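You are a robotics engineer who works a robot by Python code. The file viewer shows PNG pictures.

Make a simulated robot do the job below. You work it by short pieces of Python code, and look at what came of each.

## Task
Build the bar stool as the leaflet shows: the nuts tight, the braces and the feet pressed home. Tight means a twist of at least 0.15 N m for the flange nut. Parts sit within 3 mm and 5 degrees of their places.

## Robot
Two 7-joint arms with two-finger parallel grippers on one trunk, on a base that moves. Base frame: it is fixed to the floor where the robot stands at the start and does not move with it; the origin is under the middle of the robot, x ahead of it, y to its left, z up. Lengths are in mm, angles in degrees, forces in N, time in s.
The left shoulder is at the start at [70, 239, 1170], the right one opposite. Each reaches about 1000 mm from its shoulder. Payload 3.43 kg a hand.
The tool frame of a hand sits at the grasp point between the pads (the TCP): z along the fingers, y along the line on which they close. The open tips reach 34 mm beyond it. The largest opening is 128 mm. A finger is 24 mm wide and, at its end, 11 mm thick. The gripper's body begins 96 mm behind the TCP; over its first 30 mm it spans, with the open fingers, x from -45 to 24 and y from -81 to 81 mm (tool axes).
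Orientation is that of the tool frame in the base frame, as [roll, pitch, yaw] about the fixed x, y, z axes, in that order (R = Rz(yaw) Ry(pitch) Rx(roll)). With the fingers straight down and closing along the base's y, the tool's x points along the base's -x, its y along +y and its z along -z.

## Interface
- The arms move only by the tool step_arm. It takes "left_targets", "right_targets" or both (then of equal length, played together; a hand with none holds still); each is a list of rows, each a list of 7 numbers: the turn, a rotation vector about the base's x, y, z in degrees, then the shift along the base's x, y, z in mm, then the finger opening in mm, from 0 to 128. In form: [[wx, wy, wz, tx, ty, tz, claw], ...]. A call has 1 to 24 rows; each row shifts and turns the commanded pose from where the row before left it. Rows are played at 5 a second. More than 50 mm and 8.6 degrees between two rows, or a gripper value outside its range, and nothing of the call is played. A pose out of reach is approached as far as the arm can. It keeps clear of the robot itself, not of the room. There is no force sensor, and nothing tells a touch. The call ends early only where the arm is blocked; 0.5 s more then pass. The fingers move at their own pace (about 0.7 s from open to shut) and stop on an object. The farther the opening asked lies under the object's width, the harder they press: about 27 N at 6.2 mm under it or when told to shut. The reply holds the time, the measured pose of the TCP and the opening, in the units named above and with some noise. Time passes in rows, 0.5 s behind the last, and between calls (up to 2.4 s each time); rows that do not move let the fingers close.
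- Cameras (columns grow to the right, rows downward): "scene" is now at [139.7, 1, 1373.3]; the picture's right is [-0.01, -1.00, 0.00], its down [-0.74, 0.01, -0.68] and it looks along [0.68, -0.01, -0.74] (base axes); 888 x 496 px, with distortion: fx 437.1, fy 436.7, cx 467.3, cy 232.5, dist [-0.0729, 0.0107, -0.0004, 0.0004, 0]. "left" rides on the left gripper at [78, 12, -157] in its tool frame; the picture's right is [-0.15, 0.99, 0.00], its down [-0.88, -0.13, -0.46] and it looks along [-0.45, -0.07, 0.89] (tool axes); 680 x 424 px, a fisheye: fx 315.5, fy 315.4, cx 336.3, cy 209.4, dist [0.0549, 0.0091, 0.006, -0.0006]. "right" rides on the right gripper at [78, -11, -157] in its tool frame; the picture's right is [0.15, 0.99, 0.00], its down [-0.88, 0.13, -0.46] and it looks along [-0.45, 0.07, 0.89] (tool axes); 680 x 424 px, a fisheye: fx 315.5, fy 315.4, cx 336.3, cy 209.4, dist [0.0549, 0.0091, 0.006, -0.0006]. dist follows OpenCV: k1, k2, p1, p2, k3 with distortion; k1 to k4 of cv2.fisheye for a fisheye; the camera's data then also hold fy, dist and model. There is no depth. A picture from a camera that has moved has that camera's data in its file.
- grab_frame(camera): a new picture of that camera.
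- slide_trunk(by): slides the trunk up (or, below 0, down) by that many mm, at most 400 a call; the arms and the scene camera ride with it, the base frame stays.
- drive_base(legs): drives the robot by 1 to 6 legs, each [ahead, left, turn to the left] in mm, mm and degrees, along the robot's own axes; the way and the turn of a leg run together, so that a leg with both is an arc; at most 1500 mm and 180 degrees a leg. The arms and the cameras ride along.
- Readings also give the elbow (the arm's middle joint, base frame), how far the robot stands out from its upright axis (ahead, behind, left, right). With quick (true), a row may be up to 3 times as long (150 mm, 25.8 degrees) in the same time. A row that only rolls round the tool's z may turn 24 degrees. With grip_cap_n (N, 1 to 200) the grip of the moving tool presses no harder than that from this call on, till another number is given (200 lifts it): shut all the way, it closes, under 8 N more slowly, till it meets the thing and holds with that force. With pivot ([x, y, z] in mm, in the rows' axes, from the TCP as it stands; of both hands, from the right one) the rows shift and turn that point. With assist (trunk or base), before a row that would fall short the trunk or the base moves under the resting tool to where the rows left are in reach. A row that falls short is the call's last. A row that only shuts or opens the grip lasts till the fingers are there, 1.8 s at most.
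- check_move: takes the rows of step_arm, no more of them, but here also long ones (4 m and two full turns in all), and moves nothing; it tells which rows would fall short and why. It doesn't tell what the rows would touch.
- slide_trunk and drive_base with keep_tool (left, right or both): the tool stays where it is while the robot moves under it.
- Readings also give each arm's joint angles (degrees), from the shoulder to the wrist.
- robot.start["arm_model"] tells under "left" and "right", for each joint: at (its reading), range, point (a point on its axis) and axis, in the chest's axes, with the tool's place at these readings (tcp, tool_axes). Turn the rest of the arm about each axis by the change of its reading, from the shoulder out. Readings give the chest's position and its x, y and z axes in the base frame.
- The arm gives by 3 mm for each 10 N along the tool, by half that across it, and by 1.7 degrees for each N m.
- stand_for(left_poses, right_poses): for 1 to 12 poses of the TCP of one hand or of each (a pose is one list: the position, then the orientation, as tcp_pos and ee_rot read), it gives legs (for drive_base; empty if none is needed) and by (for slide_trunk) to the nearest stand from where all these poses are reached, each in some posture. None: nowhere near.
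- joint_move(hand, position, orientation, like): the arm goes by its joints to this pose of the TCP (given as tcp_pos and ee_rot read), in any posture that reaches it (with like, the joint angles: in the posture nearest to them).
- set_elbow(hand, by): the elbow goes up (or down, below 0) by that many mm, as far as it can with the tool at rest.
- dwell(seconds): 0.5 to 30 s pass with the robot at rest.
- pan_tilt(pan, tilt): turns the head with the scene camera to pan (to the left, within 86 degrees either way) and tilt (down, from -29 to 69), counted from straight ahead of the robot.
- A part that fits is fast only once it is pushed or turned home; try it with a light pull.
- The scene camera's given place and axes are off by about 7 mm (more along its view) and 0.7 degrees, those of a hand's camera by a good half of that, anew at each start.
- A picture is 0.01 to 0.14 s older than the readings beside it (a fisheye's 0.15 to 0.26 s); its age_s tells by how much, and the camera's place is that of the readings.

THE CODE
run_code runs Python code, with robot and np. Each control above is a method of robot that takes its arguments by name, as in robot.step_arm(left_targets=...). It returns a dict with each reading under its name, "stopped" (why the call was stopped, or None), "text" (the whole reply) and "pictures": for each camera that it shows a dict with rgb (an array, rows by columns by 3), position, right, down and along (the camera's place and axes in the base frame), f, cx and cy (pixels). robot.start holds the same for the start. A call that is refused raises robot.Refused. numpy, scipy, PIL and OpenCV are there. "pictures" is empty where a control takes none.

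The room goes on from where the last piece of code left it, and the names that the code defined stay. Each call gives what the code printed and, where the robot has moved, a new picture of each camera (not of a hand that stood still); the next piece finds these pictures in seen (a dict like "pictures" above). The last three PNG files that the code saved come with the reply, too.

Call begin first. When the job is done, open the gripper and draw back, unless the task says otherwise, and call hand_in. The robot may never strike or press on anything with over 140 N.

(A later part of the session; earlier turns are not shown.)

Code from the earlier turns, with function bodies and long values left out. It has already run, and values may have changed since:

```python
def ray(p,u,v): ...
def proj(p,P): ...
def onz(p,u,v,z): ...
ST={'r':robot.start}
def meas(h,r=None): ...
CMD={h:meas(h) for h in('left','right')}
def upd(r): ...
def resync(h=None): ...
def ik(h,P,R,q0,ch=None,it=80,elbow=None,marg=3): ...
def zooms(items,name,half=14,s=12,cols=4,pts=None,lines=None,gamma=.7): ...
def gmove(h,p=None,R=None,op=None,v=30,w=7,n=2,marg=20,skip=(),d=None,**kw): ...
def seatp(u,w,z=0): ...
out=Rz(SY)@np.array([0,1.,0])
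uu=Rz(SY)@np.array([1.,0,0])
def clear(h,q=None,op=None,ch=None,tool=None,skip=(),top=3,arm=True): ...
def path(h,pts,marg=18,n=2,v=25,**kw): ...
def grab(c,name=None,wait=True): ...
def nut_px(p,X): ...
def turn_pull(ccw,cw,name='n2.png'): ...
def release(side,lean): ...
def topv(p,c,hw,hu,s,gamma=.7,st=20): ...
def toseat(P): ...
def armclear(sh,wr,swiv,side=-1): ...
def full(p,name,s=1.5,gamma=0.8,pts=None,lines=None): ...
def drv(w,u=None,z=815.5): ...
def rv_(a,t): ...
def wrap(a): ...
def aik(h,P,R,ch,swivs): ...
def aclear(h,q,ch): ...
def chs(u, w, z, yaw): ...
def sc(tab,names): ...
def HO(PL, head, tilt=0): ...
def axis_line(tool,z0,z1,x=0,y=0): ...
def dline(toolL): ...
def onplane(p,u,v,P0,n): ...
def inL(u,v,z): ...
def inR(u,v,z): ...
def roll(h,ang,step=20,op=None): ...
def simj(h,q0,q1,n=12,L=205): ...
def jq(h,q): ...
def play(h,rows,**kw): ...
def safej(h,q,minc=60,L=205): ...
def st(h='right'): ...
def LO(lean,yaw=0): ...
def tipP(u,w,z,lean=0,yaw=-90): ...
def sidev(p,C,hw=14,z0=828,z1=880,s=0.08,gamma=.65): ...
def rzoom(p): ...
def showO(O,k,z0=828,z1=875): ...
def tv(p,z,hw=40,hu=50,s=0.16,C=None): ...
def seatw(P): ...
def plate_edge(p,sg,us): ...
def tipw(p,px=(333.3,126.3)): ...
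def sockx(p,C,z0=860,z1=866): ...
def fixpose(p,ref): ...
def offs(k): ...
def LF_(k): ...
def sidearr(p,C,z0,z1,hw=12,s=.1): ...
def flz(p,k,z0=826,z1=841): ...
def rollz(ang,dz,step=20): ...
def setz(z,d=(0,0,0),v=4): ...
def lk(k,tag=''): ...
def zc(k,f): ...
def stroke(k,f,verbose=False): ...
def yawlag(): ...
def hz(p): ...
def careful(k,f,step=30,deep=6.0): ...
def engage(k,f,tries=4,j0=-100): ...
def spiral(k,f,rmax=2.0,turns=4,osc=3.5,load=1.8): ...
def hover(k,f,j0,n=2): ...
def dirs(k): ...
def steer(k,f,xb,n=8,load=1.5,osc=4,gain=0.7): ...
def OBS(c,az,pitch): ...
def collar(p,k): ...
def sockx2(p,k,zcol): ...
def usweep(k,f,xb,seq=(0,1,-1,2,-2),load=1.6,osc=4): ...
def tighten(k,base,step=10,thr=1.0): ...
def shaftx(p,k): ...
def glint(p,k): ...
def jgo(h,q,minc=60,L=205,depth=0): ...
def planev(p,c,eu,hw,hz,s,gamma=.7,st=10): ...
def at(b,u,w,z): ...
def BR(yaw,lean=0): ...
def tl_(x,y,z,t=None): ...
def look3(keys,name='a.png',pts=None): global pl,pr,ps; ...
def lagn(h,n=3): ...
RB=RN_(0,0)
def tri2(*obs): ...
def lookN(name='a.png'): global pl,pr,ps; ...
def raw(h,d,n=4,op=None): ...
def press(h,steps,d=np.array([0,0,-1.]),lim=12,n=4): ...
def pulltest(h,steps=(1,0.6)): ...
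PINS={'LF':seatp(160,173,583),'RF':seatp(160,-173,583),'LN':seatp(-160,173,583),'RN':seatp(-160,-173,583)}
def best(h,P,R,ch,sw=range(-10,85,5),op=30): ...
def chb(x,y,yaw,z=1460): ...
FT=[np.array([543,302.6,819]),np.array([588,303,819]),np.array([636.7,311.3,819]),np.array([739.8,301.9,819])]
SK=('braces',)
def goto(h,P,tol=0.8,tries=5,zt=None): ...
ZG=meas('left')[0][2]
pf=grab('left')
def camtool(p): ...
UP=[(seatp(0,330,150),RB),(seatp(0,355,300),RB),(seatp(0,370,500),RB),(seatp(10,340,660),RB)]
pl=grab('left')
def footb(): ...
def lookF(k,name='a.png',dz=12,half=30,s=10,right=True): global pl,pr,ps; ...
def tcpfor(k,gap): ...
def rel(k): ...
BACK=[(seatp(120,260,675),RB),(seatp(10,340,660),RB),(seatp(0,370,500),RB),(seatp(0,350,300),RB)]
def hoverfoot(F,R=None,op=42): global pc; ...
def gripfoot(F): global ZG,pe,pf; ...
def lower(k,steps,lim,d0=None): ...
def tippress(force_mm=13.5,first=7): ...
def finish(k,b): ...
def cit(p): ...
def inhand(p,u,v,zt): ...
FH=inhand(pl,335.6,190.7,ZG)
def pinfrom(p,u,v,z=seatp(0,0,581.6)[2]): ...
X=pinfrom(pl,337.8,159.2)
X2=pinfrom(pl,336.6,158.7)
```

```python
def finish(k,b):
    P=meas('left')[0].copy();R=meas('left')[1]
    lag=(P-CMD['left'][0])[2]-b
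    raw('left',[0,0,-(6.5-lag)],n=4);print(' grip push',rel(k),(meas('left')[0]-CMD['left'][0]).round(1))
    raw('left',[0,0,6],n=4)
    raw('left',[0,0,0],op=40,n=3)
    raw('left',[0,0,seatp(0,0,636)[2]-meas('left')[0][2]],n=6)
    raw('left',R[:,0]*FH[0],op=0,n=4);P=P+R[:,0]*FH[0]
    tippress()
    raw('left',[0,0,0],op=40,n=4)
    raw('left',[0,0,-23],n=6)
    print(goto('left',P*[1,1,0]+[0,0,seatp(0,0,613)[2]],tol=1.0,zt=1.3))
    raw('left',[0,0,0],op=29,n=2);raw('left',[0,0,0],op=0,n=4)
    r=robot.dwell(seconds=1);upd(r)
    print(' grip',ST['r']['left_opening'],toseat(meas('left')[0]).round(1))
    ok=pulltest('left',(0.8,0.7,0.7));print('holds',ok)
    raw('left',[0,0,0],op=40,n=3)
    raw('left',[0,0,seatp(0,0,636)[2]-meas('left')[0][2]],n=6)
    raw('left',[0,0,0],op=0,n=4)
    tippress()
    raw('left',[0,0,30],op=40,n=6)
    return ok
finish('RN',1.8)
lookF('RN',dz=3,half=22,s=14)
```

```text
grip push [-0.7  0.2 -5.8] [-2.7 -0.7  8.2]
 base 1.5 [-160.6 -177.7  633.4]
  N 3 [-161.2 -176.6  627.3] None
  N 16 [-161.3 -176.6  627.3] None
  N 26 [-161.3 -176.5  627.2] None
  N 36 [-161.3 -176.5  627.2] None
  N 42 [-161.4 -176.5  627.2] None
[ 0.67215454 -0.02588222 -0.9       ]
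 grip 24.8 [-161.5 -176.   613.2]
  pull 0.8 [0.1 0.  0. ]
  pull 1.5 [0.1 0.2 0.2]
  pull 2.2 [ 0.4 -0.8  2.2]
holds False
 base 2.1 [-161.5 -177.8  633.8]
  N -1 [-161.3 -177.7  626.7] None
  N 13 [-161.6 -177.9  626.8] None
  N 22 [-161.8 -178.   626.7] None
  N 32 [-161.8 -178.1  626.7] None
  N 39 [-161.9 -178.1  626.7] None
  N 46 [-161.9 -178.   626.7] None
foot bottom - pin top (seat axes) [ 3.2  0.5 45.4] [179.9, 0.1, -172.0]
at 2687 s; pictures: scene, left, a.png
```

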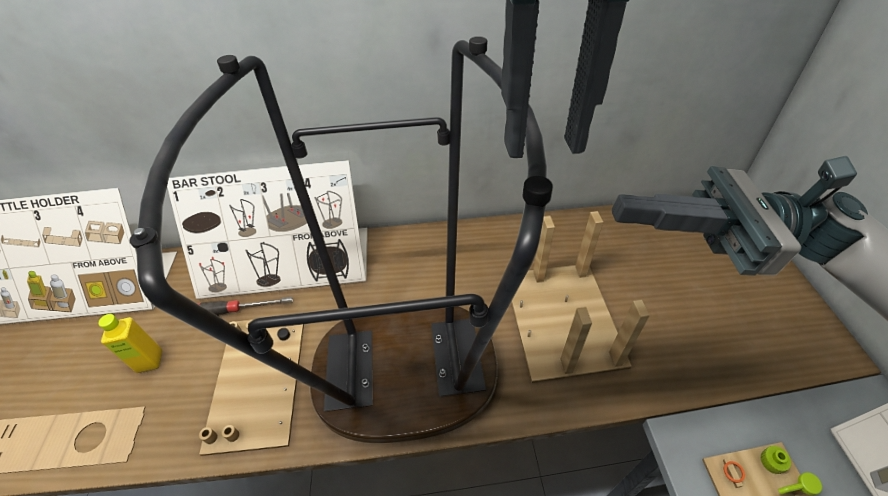

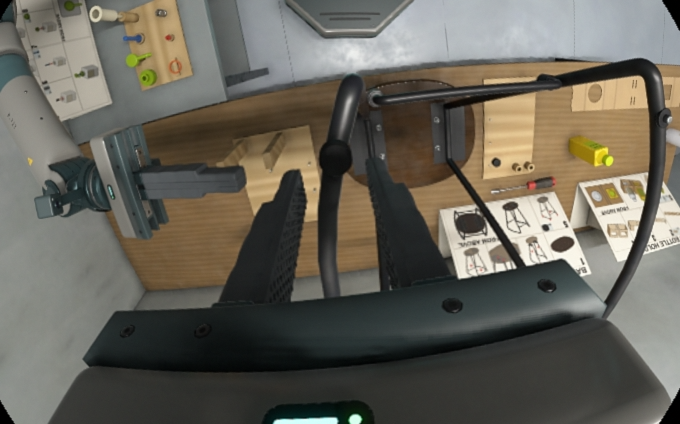

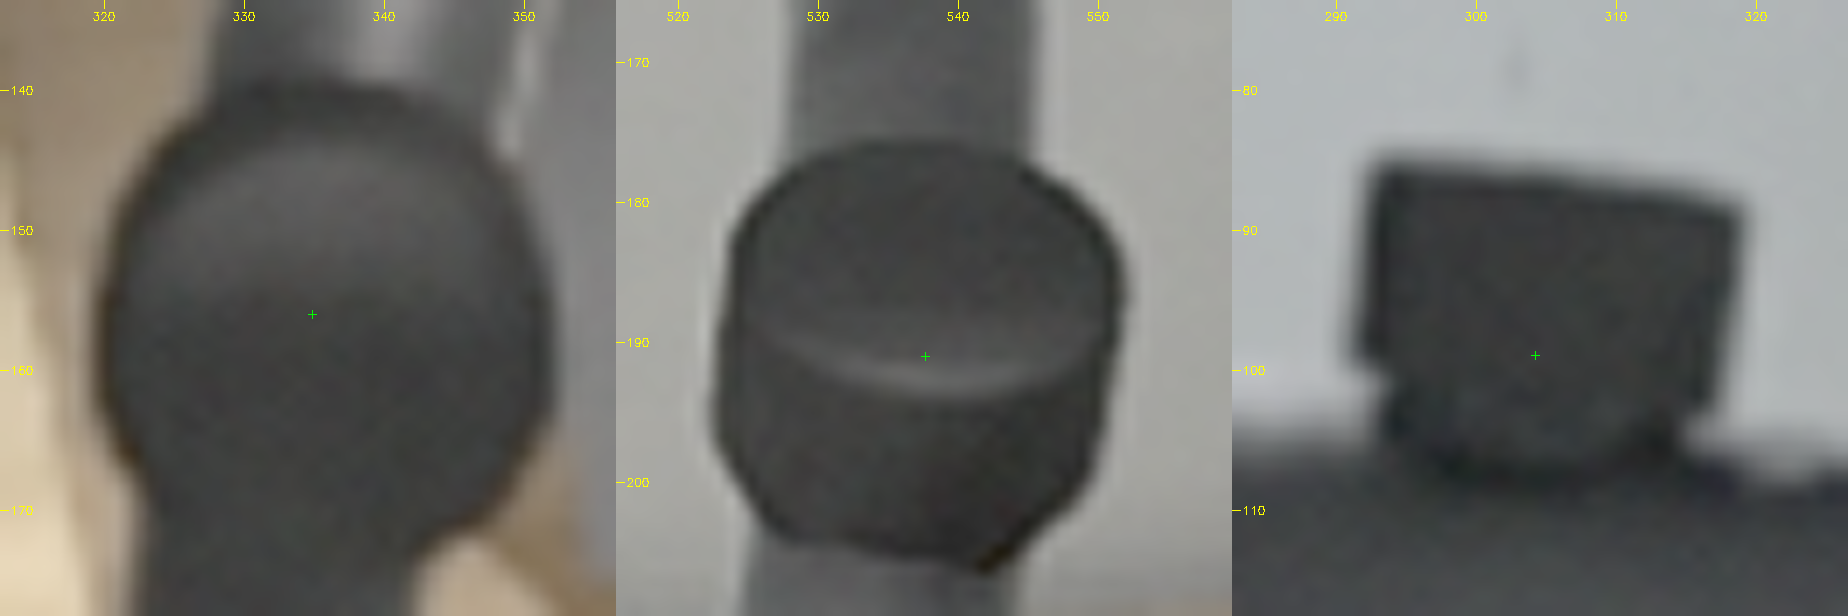

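```python
def retest(k,uv,cam='right',steps=(0.6,0.6,0.6)):
    P=PINS[k].copy()
    raw('left',[0,0,seatp(0,0,618)[2]-meas('left')[0][2]],op=40,n=8)
    print(goto('left',P*[1,1,0]-out*0.8+[0,0,seatp(0,0,612)[2]],tol=1.0,zt=1.2))
    raw('left',[0,0,0],op=29,n=2);raw('left',[0,0,0],op=0,n=4)
    r=robot.dwell(seconds=1);upd(r)
    print('grip',ST['r']['left_opening'],(meas('left')[0]-CMD['left'][0]).round(1),toseat(meas('left')[0]).round(1))
    A=[grab(cam)];tot=0
    for s in steps:
        raw('left',[0,0,s],n=3);tot+=s;r=robot.dwell(seconds=1);upd(r)
        print(round(tot,1),(meas('left')[0]-CMD['left'][0]).round(1),toseat(meas('left')[0]).round(1));A.append(grab(cam))
    raw('left',[0,0,-tot-0.5],n=3)
    print('back',(meas('left')[0]-CMD['left'][0]).round(1),toseat(meas('left')[0]).round(1))
    zooms([(a,uv) for a in A],'a.png',half=20,s=12,cols=4,gamma=.5)
retest('RN',(304,97))
```

```text
[-0.12282503 -0.41751137  0.3       ]
grip 24.9 [-2.4 -0.5  0.5] [-161.3 -176.5  611.3]
0.6 [-2.3 -0.5 -0.1] [-161.2 -176.5  611.3]
1.2 [-2.3 -0.5 -0.6] [-161.2 -176.5  611.4]
1.8 [-2.3 -0.5 -1.1] [-161.2 -176.5  611.5]
back [-2.2 -0.6  1.3] [-161.1 -176.6  611.6]
at 2704 s; pictures: scene, left, a.png
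```

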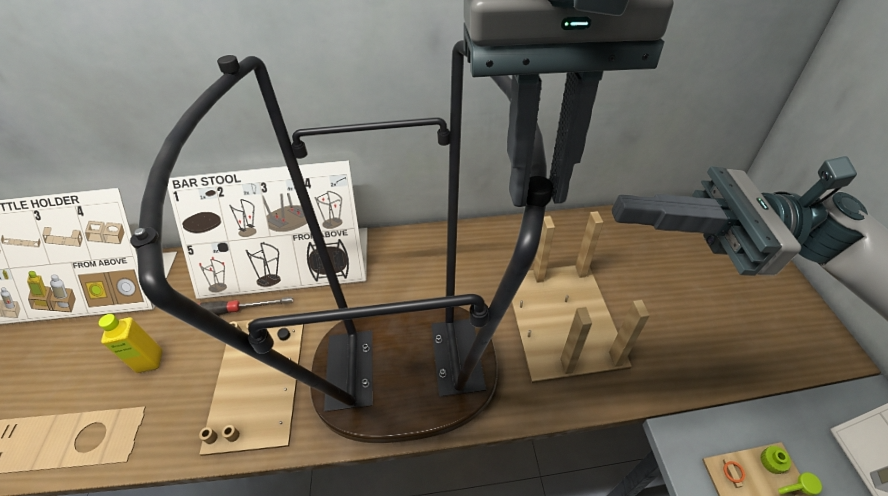

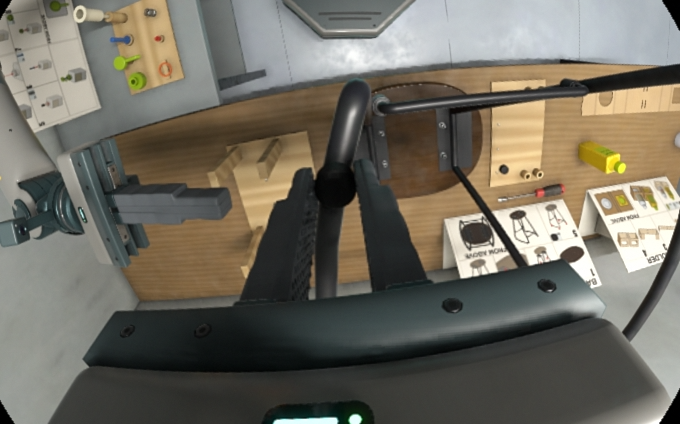

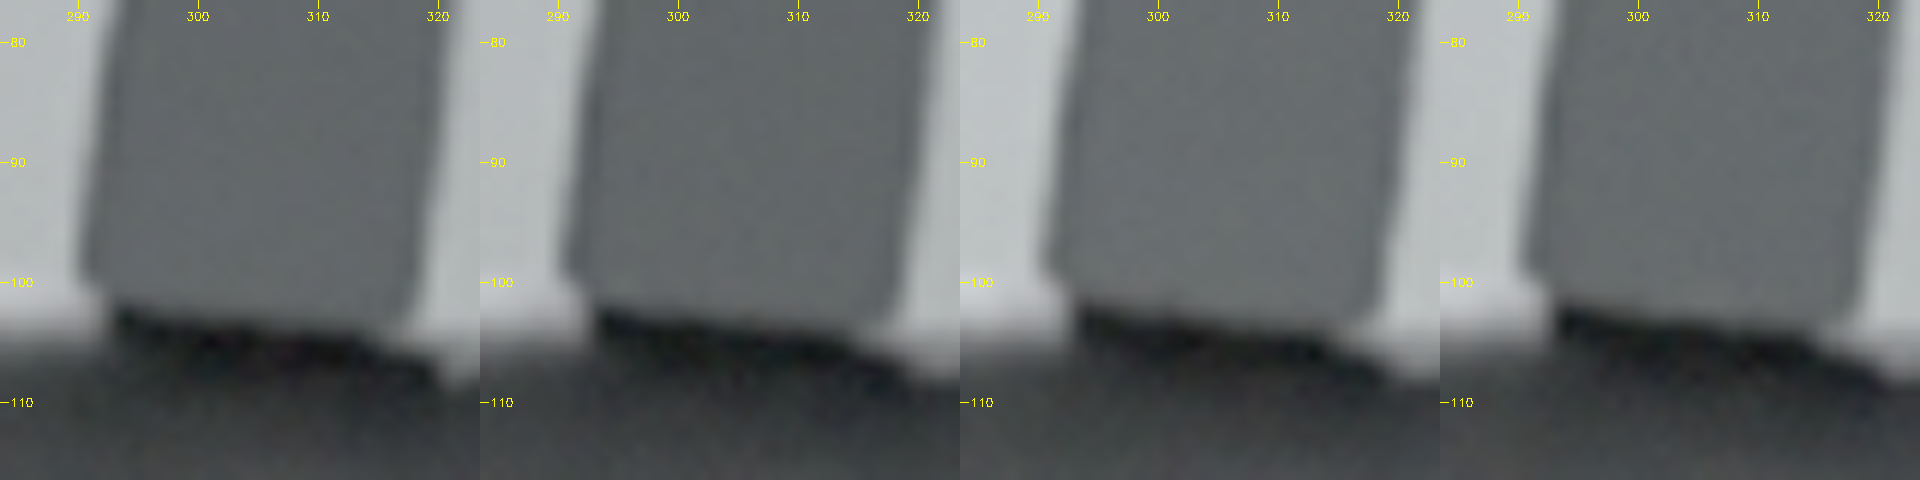

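```python
raw('left',[0,0,0],op=40,n=3)
raw('left',[0,0,seatp(0,0,636)[2]-meas('left')[0][2]],n=6)
raw('left',[0,0,0],op=0,n=4)
tippress()
raw('left',[0,0,45],n=8)
P,R=OBS((-120,-580,580),80,-8)
r1=gmove('right',P,R,marg=25);st('right')
ok=path('left',[(seatp(-140,-140,690),RB),(seatp(-90,-40,695),RB),(seatp(-60,100,695),RB),(seatp(-62,240,690),RB)],skip=SK)
if ok and r1 is not None:
    r=robot.drive_base(legs=[[60,110,0]]);upd(r);print(r['stopped']);resync()
    print(ST['r']['chest position'],toseat(meas('left')[0]),toseat(meas('right')[0]),clear('left'),clear('right'))
    ok=path('left',BACK[1:],skip=SK)
    if ok:
        F=FT[3]
        r=gmove('left',F+[0,0,150]+out*40+uu*30,RB,op=36,marg=15,skip=SK);pa=grab('left')
        r=gmove('left',F+[0,0,110]+uu*50,RB,op=36,marg=15,skip=SK);pb=grab('left')
        r=gmove('left',F+[0,0,70],RB,op=36,marg=15,skip=SK);pc=grab('left')
        st('left');print(clear('left',skip=SK))
        zooms([(p,F) for p in (pa,pb,pc)],'a.png',half=45,s=7,cols=3,gamma=.6,pts=[F])
```

```text
base 1.3 [-161.  -177.6  633.3]
  N 2 [-160.8 -177.5  627.4] None
  N 15 [-160.8 -177.4  627.4] None
  N 25 [-160.9 -177.3  627.3] None
  N 35 [-161.  -177.3  627.3] None
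  N 42 [-161.1 -177.2  627.3] None
  N 48 [-161.2 -177.1  627.3] None
J [ 29  64 -28  99 -16  67 -85] elb [ 290 -726 1294] tcp [624.3, -407.7, 1355.3] [-1.0, -81.7, -90.3] ch 1455.9
[-141. -141.  693.] elb [-170.  199.  916.] [(88, ('finger', 'frame2')), (155, ('upper', 'frame1'))]
[-93. -40. 696.] elb [-169.  290.  894.] [(157, ('upper', 'frame1')), (158, ('finger', 'frame2'))]
[-63.  99. 697.] elb [-199.  403.  854.] [(122, ('finger', 'frame1')), (168, ('upper', 'frame1'))]
[-65. 238. 690.] elb [-252.  496.  805.] [(85, ('finger', 'frame1')), (184, ('upper', 'frame1'))]
None
[154.6, -2.3, 1454.9] [  9.62603468 337.40714184 689.9       ] [ -27.92220448 -316.21875249  525.1       ] [(142, ('finger', 'frame1')), (165, ('upper', 'frame1')), (221, ('body', 'frame1'))] [(74, ('finger', 'frame2')), (196, ('upper', 'frame2')), (199, ('body', 'frame2'))]
[ 11. 339. 660.] elb [-180.  603.  788.] [(129, ('finger', 'frame1')), (166, ('upper', 'frame1'))]
[  2. 373. 499.] elb [-200.  644.  708.] [(96, ('body', 'frame1')), (141, ('finger', 'frame1'))]
[  3. 352. 299.] elb [-158.  627.  650.] [(86, ('wrist', 'frame1')), (95, ('fore', 'frame1'))]
J [  74   38 -119   83   80  -50   60] elb [ 556  482 1351] tcp [740.6, 301.2, 891.1] [-179.8, -0.1, -171.6] ch 1459.9
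[(69, ('body', 'frame1')), (80, ('wrist', 'frame1')), (87, ('fore', 'frame1'))]
at 2756 s; pictures: scene, right, left, a.png
```

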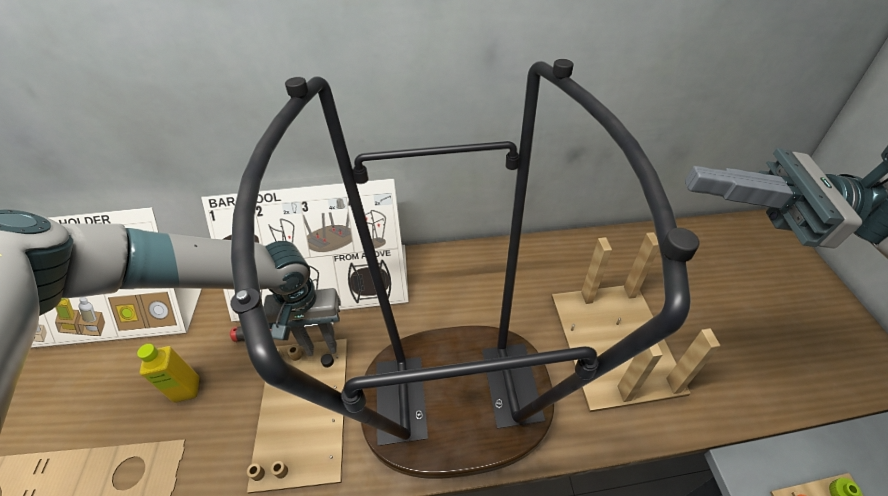

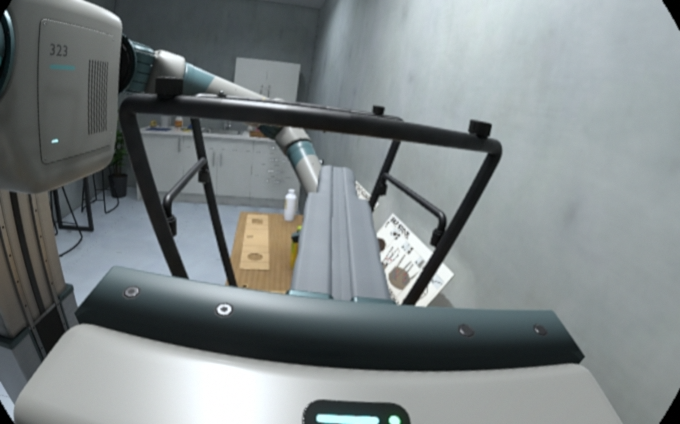

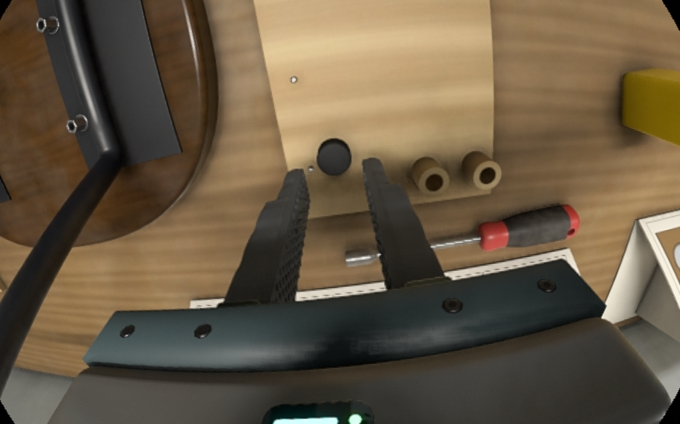

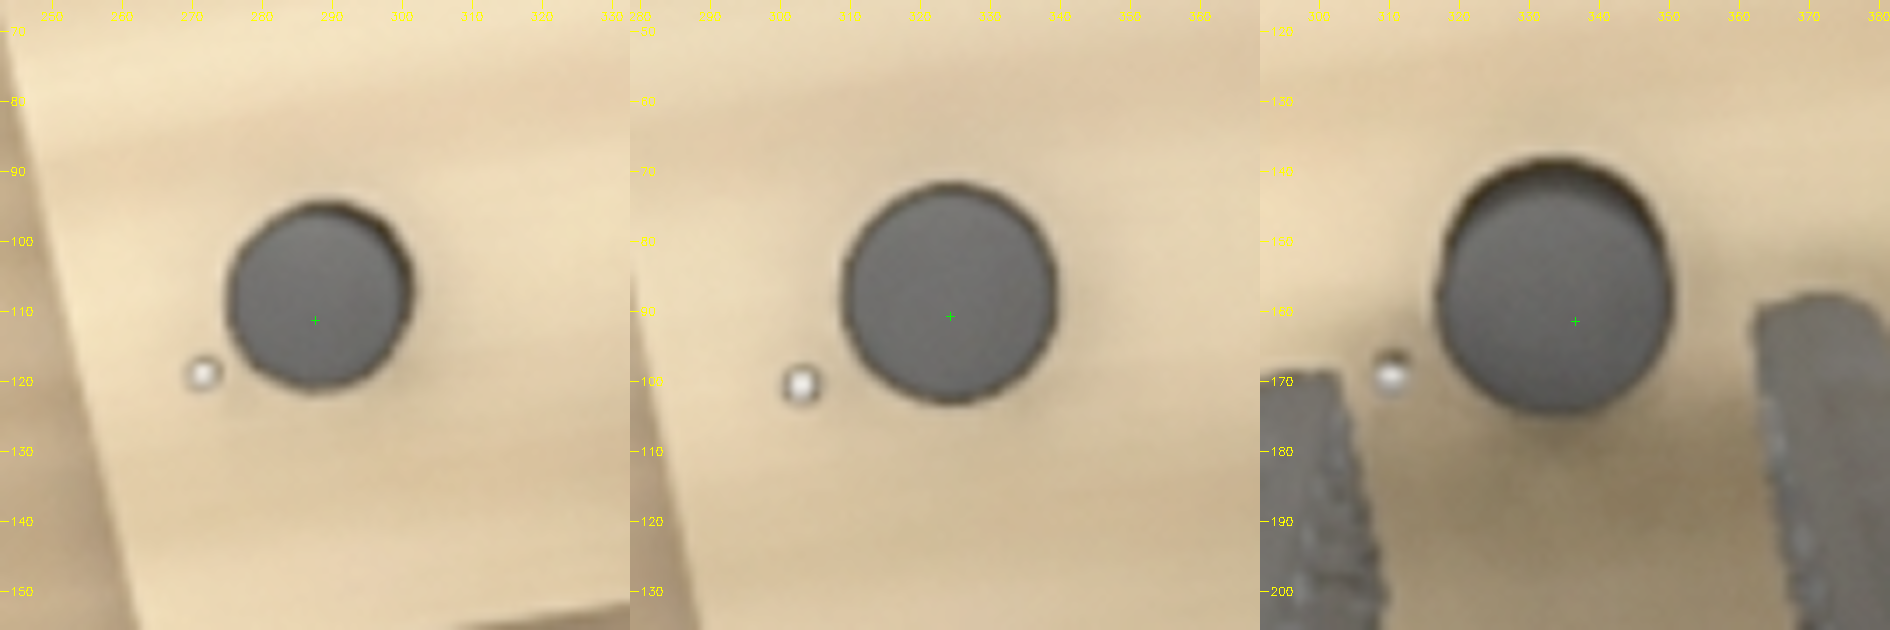

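```python
F=np.mean([onz(pa,287.7,108.3,819),onz(pb,324.2,87.5,819),onz(pc,333.7,158.8,819)],0)
G=tri2((pa,271.5,119),(pb,303,100.5),(pc,310.3,169.5));print(F.round(1),(toseat(G)-toseat(F)).round(1),(toseat(onz(pb,303,100.5,815))-toseat(F)).round(1))
R4=BR(-55)
q,e=ik('left',F+[0,0,24],R4,ST['r']['left_joint angles']);print(q.round(),e,clear('left',q=q,op=36,skip=SK,top=5))
r=gmove('left',F+[0,0,60],R4,op=36,marg=20,skip=SK);pc=grab('left')
st('left');print(clear('left',skip=SK),(meas('left')[0]-F).round(1),proj(pc,F).round(1))
zooms([(pc,F)],'a.png',half=45,s=10,cols=1,gamma=.6,pts=[F])
```

```text
[737.3 301.3 819. ] [  9.  -20.  -10.2] [  8.2 -18.6  -4. ]
[  71.   34. -123.   76.   82.  -44.    3.] 1.0769517474025191e-05 [(81, ('wrist', 'frame1')), (87, ('finger', 'leaflet')), (90, ('body', 'frame1')), (90, ('fore', 'frame1')), (97, ('flange', 'frame1'))]
J [  74   37 -122   82   81  -47    5] elb [ 559  477 1348] tcp [737.5, 302.2, 879.5] [-179.8, 0.1, 133.3] ch 1461.2
[(83, ('wrist', 'frame1')), (90, ('fore', 'frame1')), (91, ('body', 'frame1'))] [ 0.2  0.9 60.5] [[332.3 168.6]]
at 2761 s; pictures: scene, left, a.png
```

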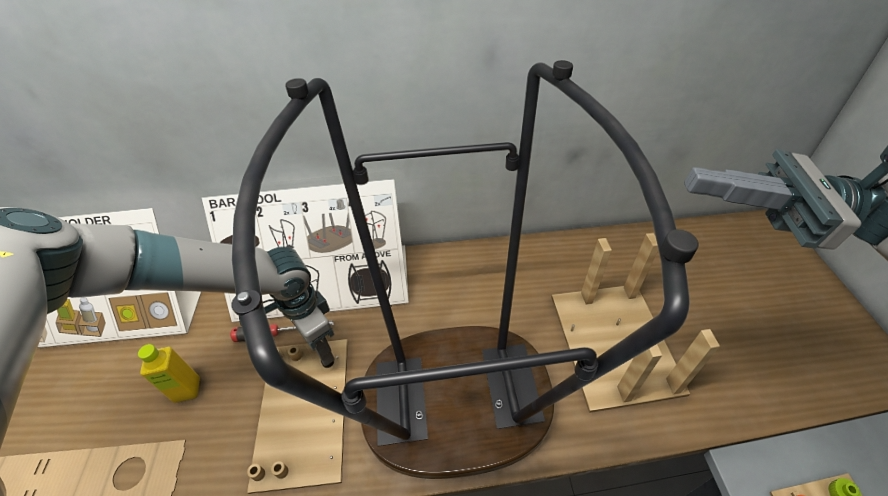

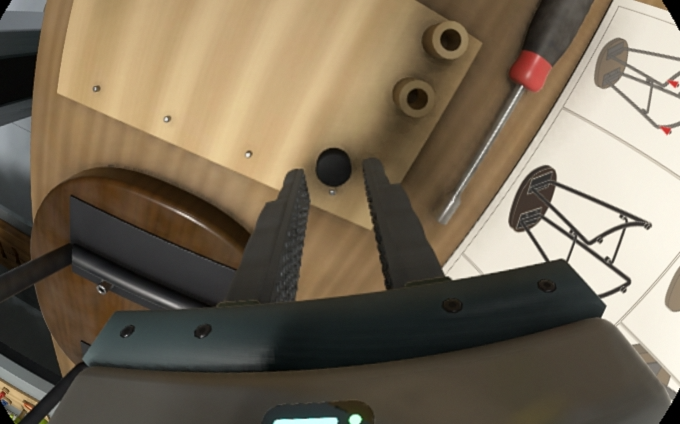

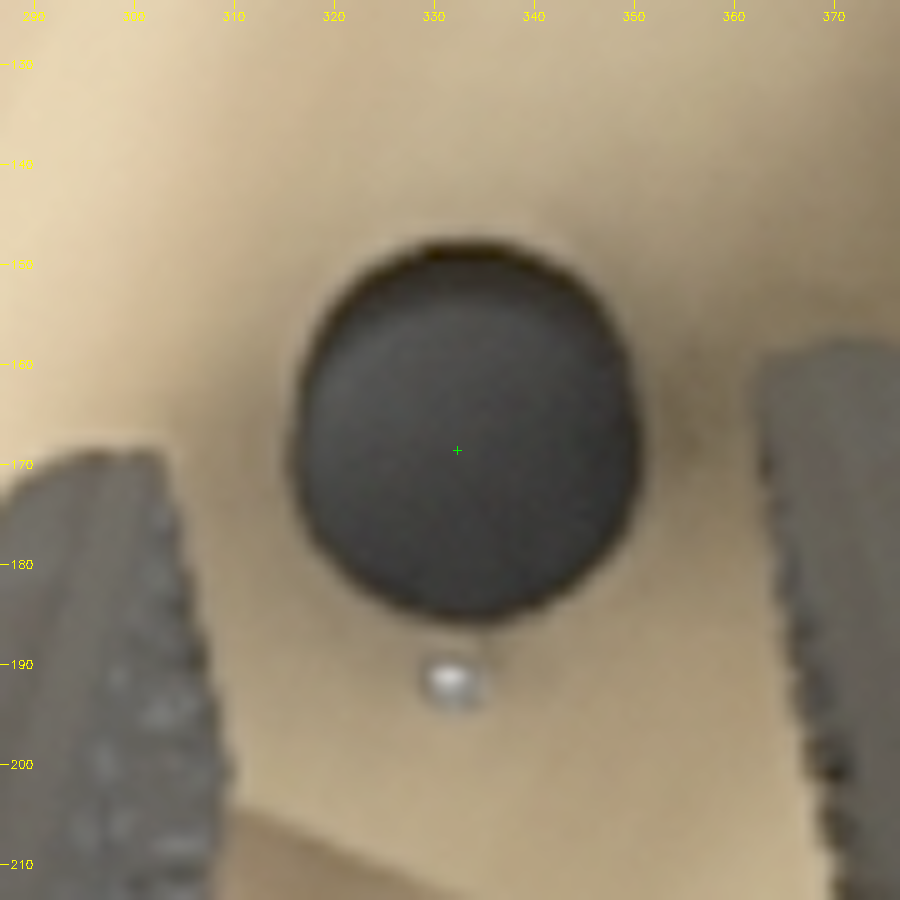

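```python
F=(onz(pc,333,169.6,819)+F)/2;print(F)
gripfoot(F)
```

```text
[737.71934779 301.08288314 819.        ]
[0.38065221 0.41711686 0.        ]
grip 24.8 [-0.2  1.  24.9]
24.8
at 2769 s; pictures: scene, left, a.png
```

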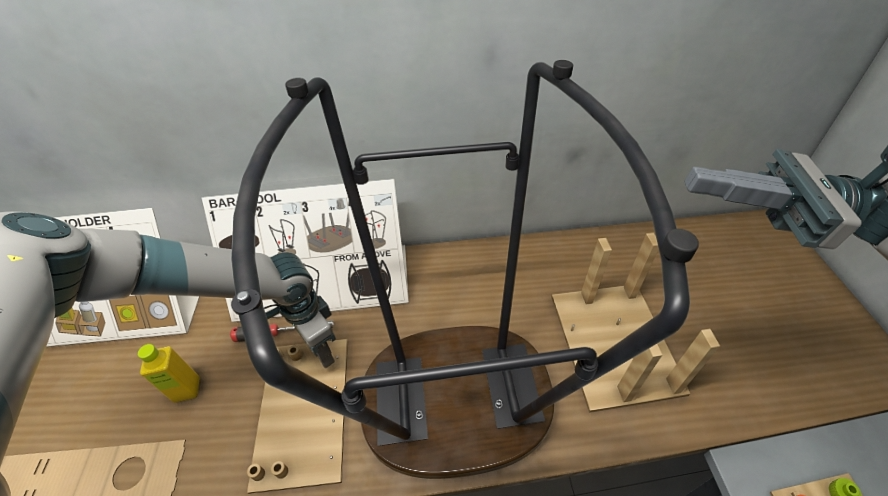

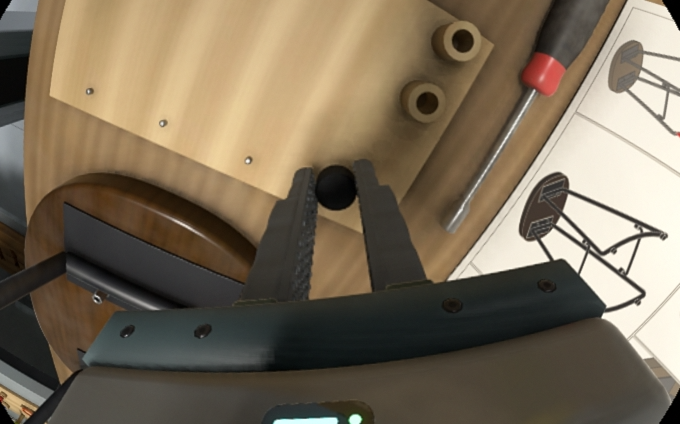

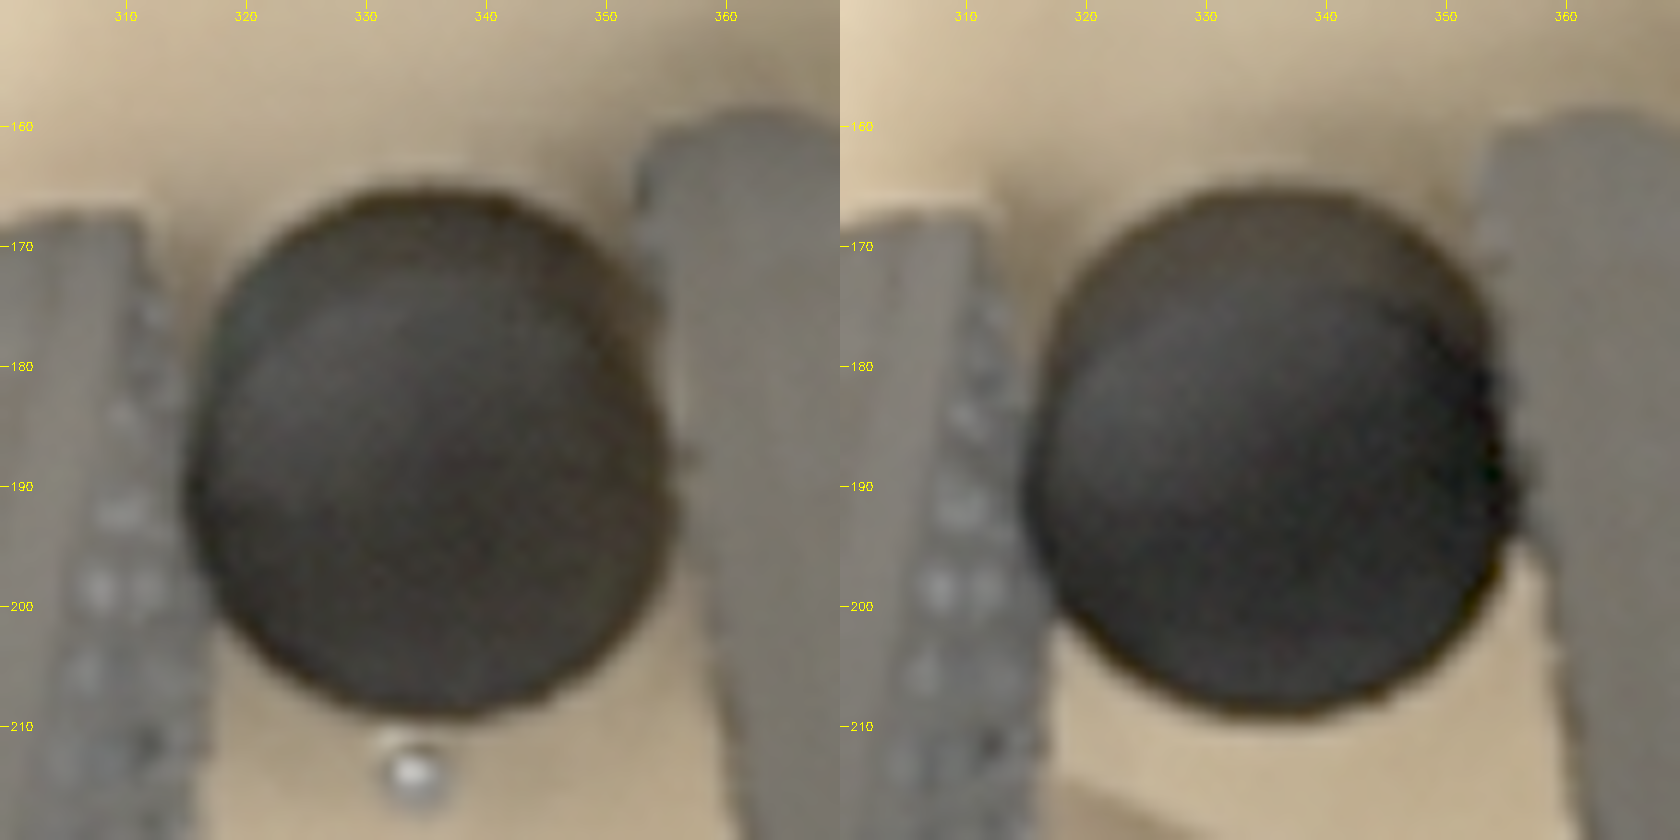

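```python
FH=inhand(pf,335.5,190.6,ZG);print(FH)
ok=path('left',[(F+[0,0,110]+out*10,R4),(seatp(60,330,150),RB)]+UP[1:3]+[(seatp(10,340,685),RB)],skip=SK)
if ok:
    r=robot.drive_base(legs=[[-120,0,0]]);upd(r);print(r['stopped']);resync()
    print(ST['r']['chest position'],toseat(meas('left')[0]),toseat(meas('right')[0]),clear('left'),clear('right'))
    P,R=OBS((-120,-440,640),85,-8)
    q,e=ik('right',P,R,ST['r']['right_joint angles']);print(q.round(),e,clear('right',q=q))
    ok=path('left',[(seatp(-140,230,685),RB),(PINS['LN']+[0,0,88],RB)],skip=SK)
    st('left')
    lookF('LN',dz=20,half=40,s=8)
```

```text
[-1.83156356  1.08983027 24.9       ]
[115. 279. 100.] elb [-42. 493. 553.] [(52, ('finger', 'braces')), (91, ('wrist', 'frame1'))]
[ 60. 331. 149.] elb [-92. 567. 582.] [(88, ('finger', 'braces')), (138, ('body', 'frame1'))]
[  3. 356. 300.] elb [-165.  633.  646.] [(92, ('wrist', 'frame1')), (102, ('fore', 'frame1'))]
[  2. 370. 501.] elb [-198.  648.  709.] [(95, ('body', 'frame1')), (127, ('finger', 'frame1'))]
[ 10. 341. 683.] elb [-177.  601.  800.] [(132, ('finger', 'frame1')), (167, ('upper', 'frame1'))]
None
[40.2, -0.4, 1459.5] [-101.67698745  355.16037438  682.5       ] [-140.1013642  -298.23664679  524.6       ] [(149, ('finger', 'frame1')), (222, ('body', 'frame1')), (268, ('upper', 'frame1'))] [(72, ('finger', 'frame2')), (201, ('body', 'frame2')), (251, ('flange', 'frame2'))]
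[ 42.  59. -32.  96. -19.  69. -76.] 1.037287182188746e-06 [(37, ('finger', 'frame2')), (160, ('body', 'frame2')), (211, ('flange', 'frame2'))]
[-144.  228.  686.] elb [-253.  549.  850.] [(80, ('finger', 'frame1')), (208, ('body', 'frame1'))]
[-168.  172.  669.] elb [-235.  506.  870.] [(61, ('finger', 'frame1')), (191, ('body', 'frame1'))]
J [133  39 -98 116 128 -93  84] elb [ 360  486 1701] tcp [474.9, 166.0, 1499.5] [-180.0, 0.0, -171.8] ch 1460.7
foot bottom - pin top (seat axes) [-3.9 -0.4 51.2] [-179.9, 0.0, -171.8]
at 2800 s; pictures: scene, right, left, a.png
```

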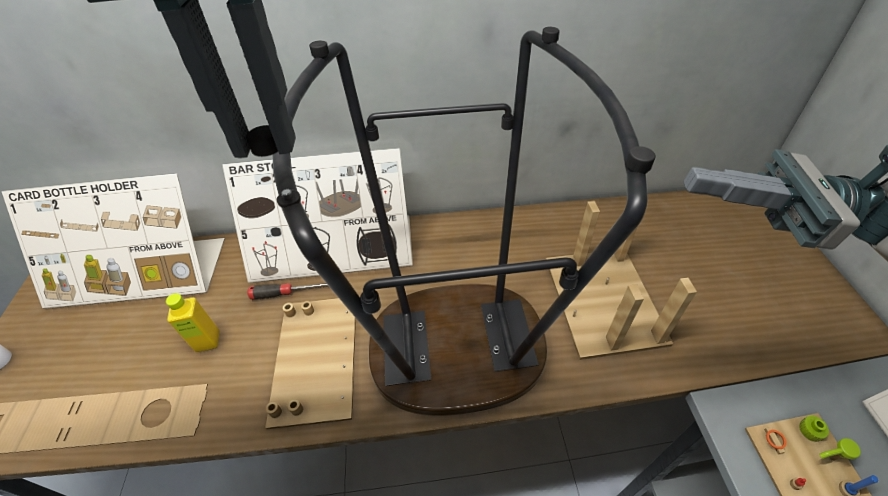

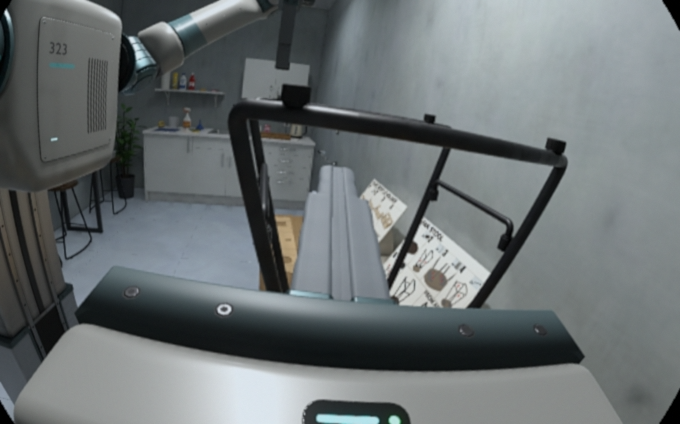

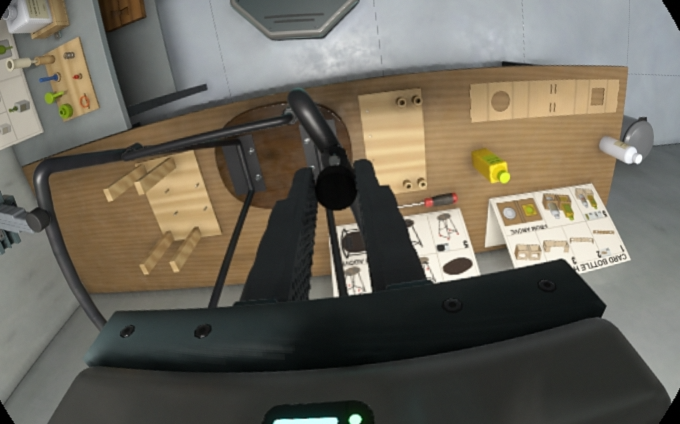

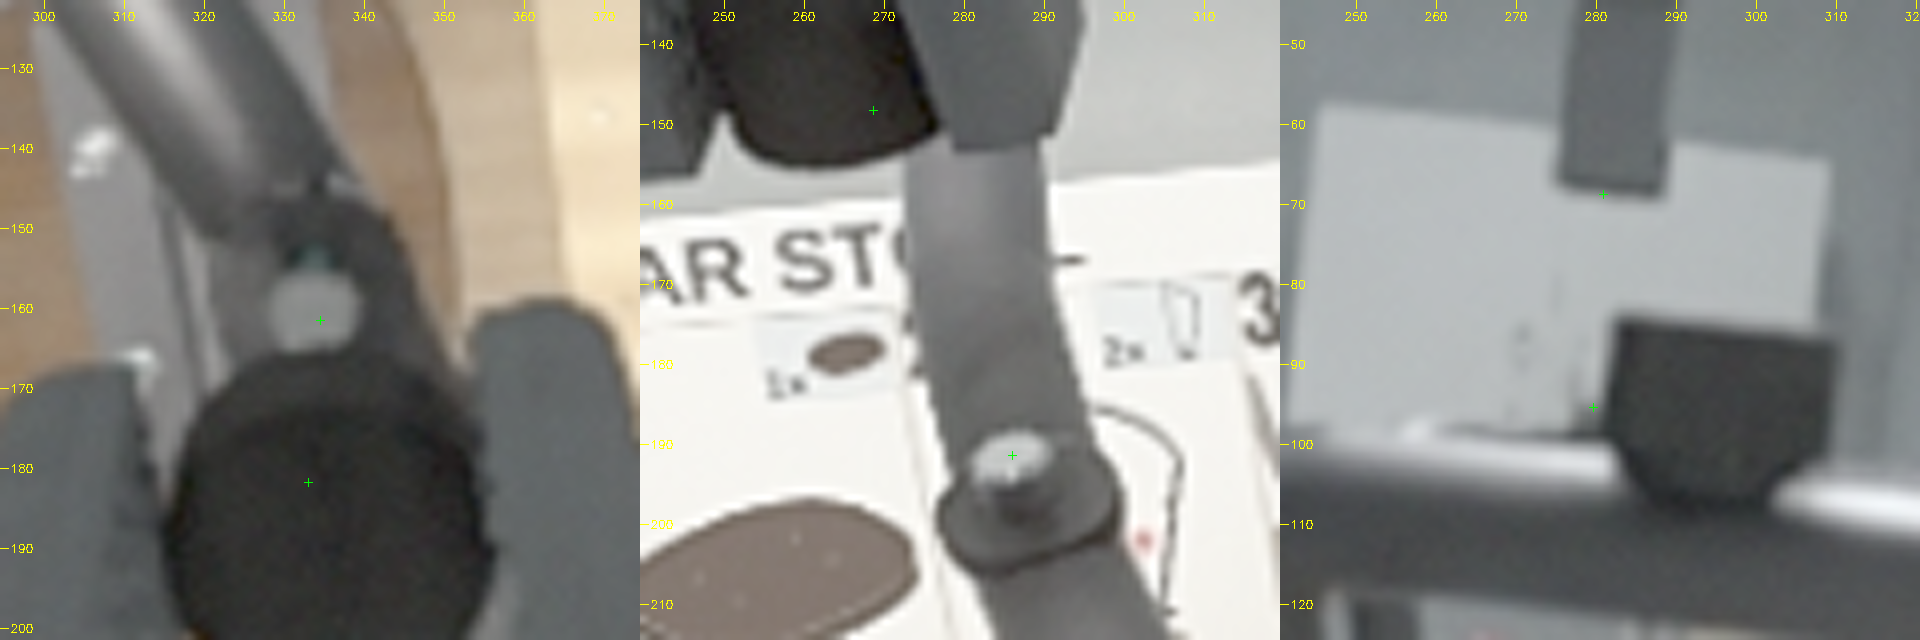

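```python
X=pinfrom(pl,333.9,160.6);print(toseat(X).round(1));PINS['LN']=X
r=gmove('right',d=-uu*45+np.array([0,0,8]),marg=25)
print(goto('left',tcpfor('LN',48),zt=2))
lookF('LN',dz=20,half=30,s=10,name='a.png')
```

```text
[-164.2  171.6  581.6]
[ 0.15157012  0.56988513 -0.00184439]
foot bottom - pin top (seat axes) [ 0.2  0.5 48. ] [-179.9, 0.0, -171.8]
at 2808 s; pictures: scene, right, a.png
```

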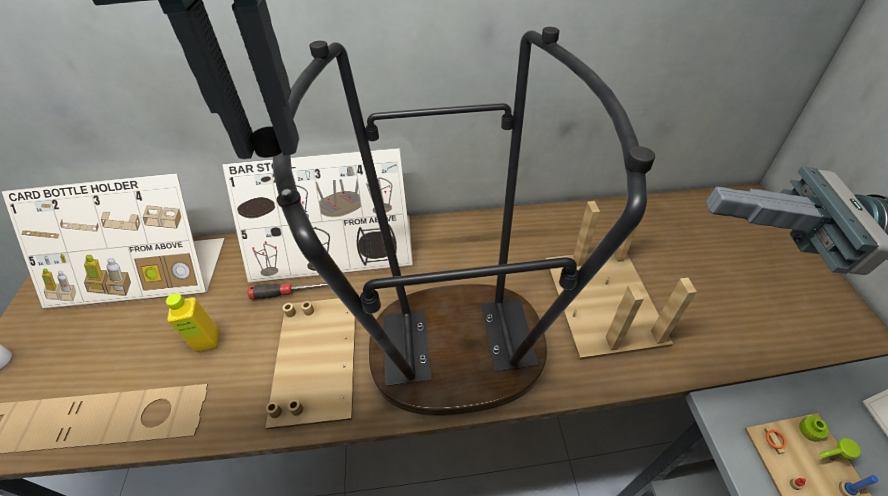

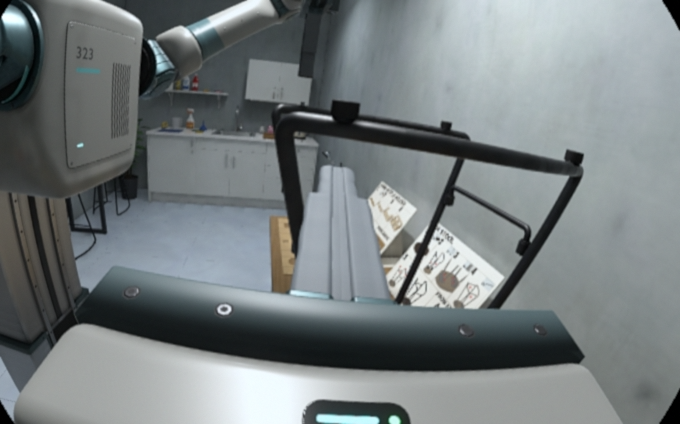

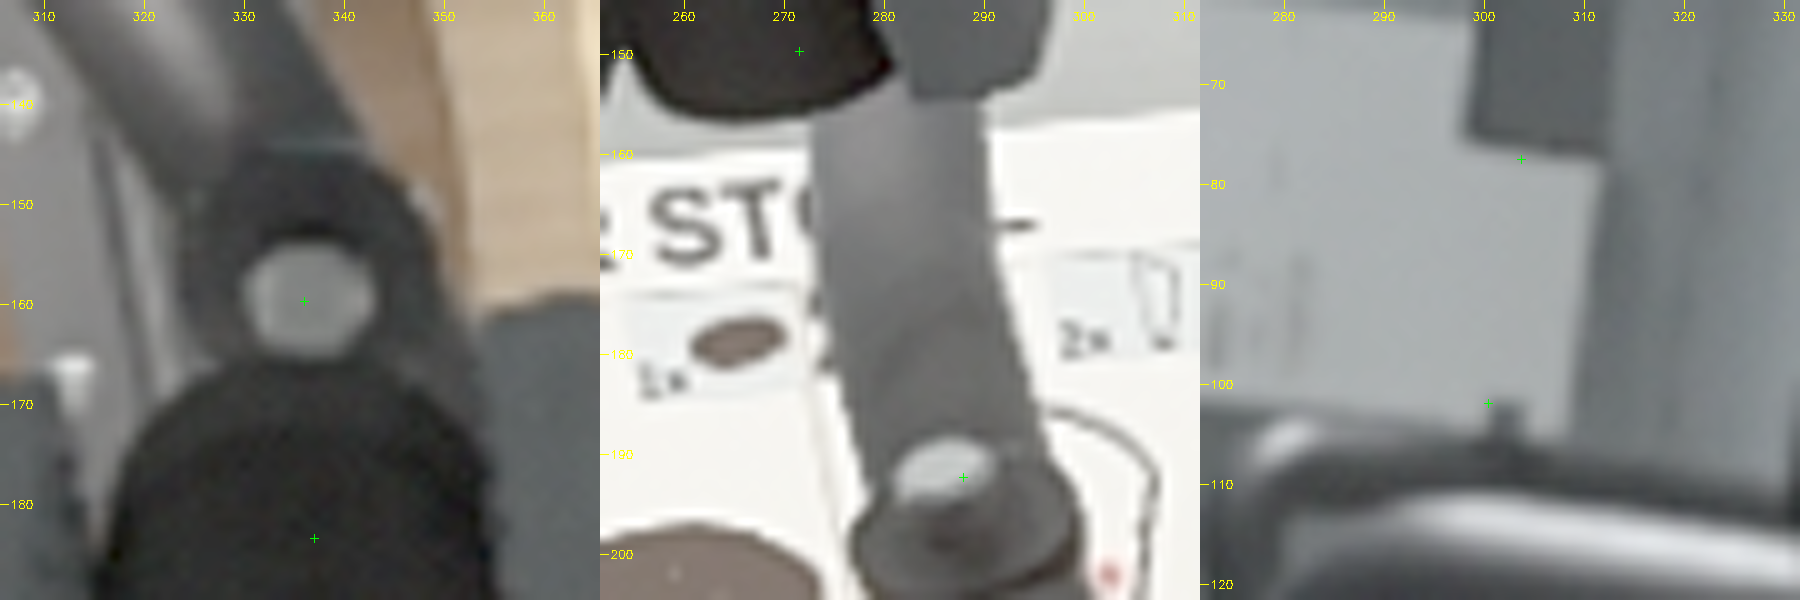

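```python
X2=pinfrom(pl,336.5,159.6);print(toseat(X2).round(1));PINS['LN']=(PINS['LN']+X2)/2
raw('left',[0,0,-40],n=8)
print(goto('left',tcpfor('LN',4),tol=0.7,zt=1.5))
lookF('LN',dz=3,half=22,s=14)
print((meas('left')[0]-CMD['left'][0]).round(1))
```

```text
[-163.4  172.9  581.6]
[ 0.54506307 -1.56947111  0.19815561]
foot bottom - pin top (seat axes) [ 0.2 -1.5  4.2] [-179.9, 0.0, -171.8]
[-3.9 -0.4  1.1]
at 2816 s; pictures: scene, left, a.png
```

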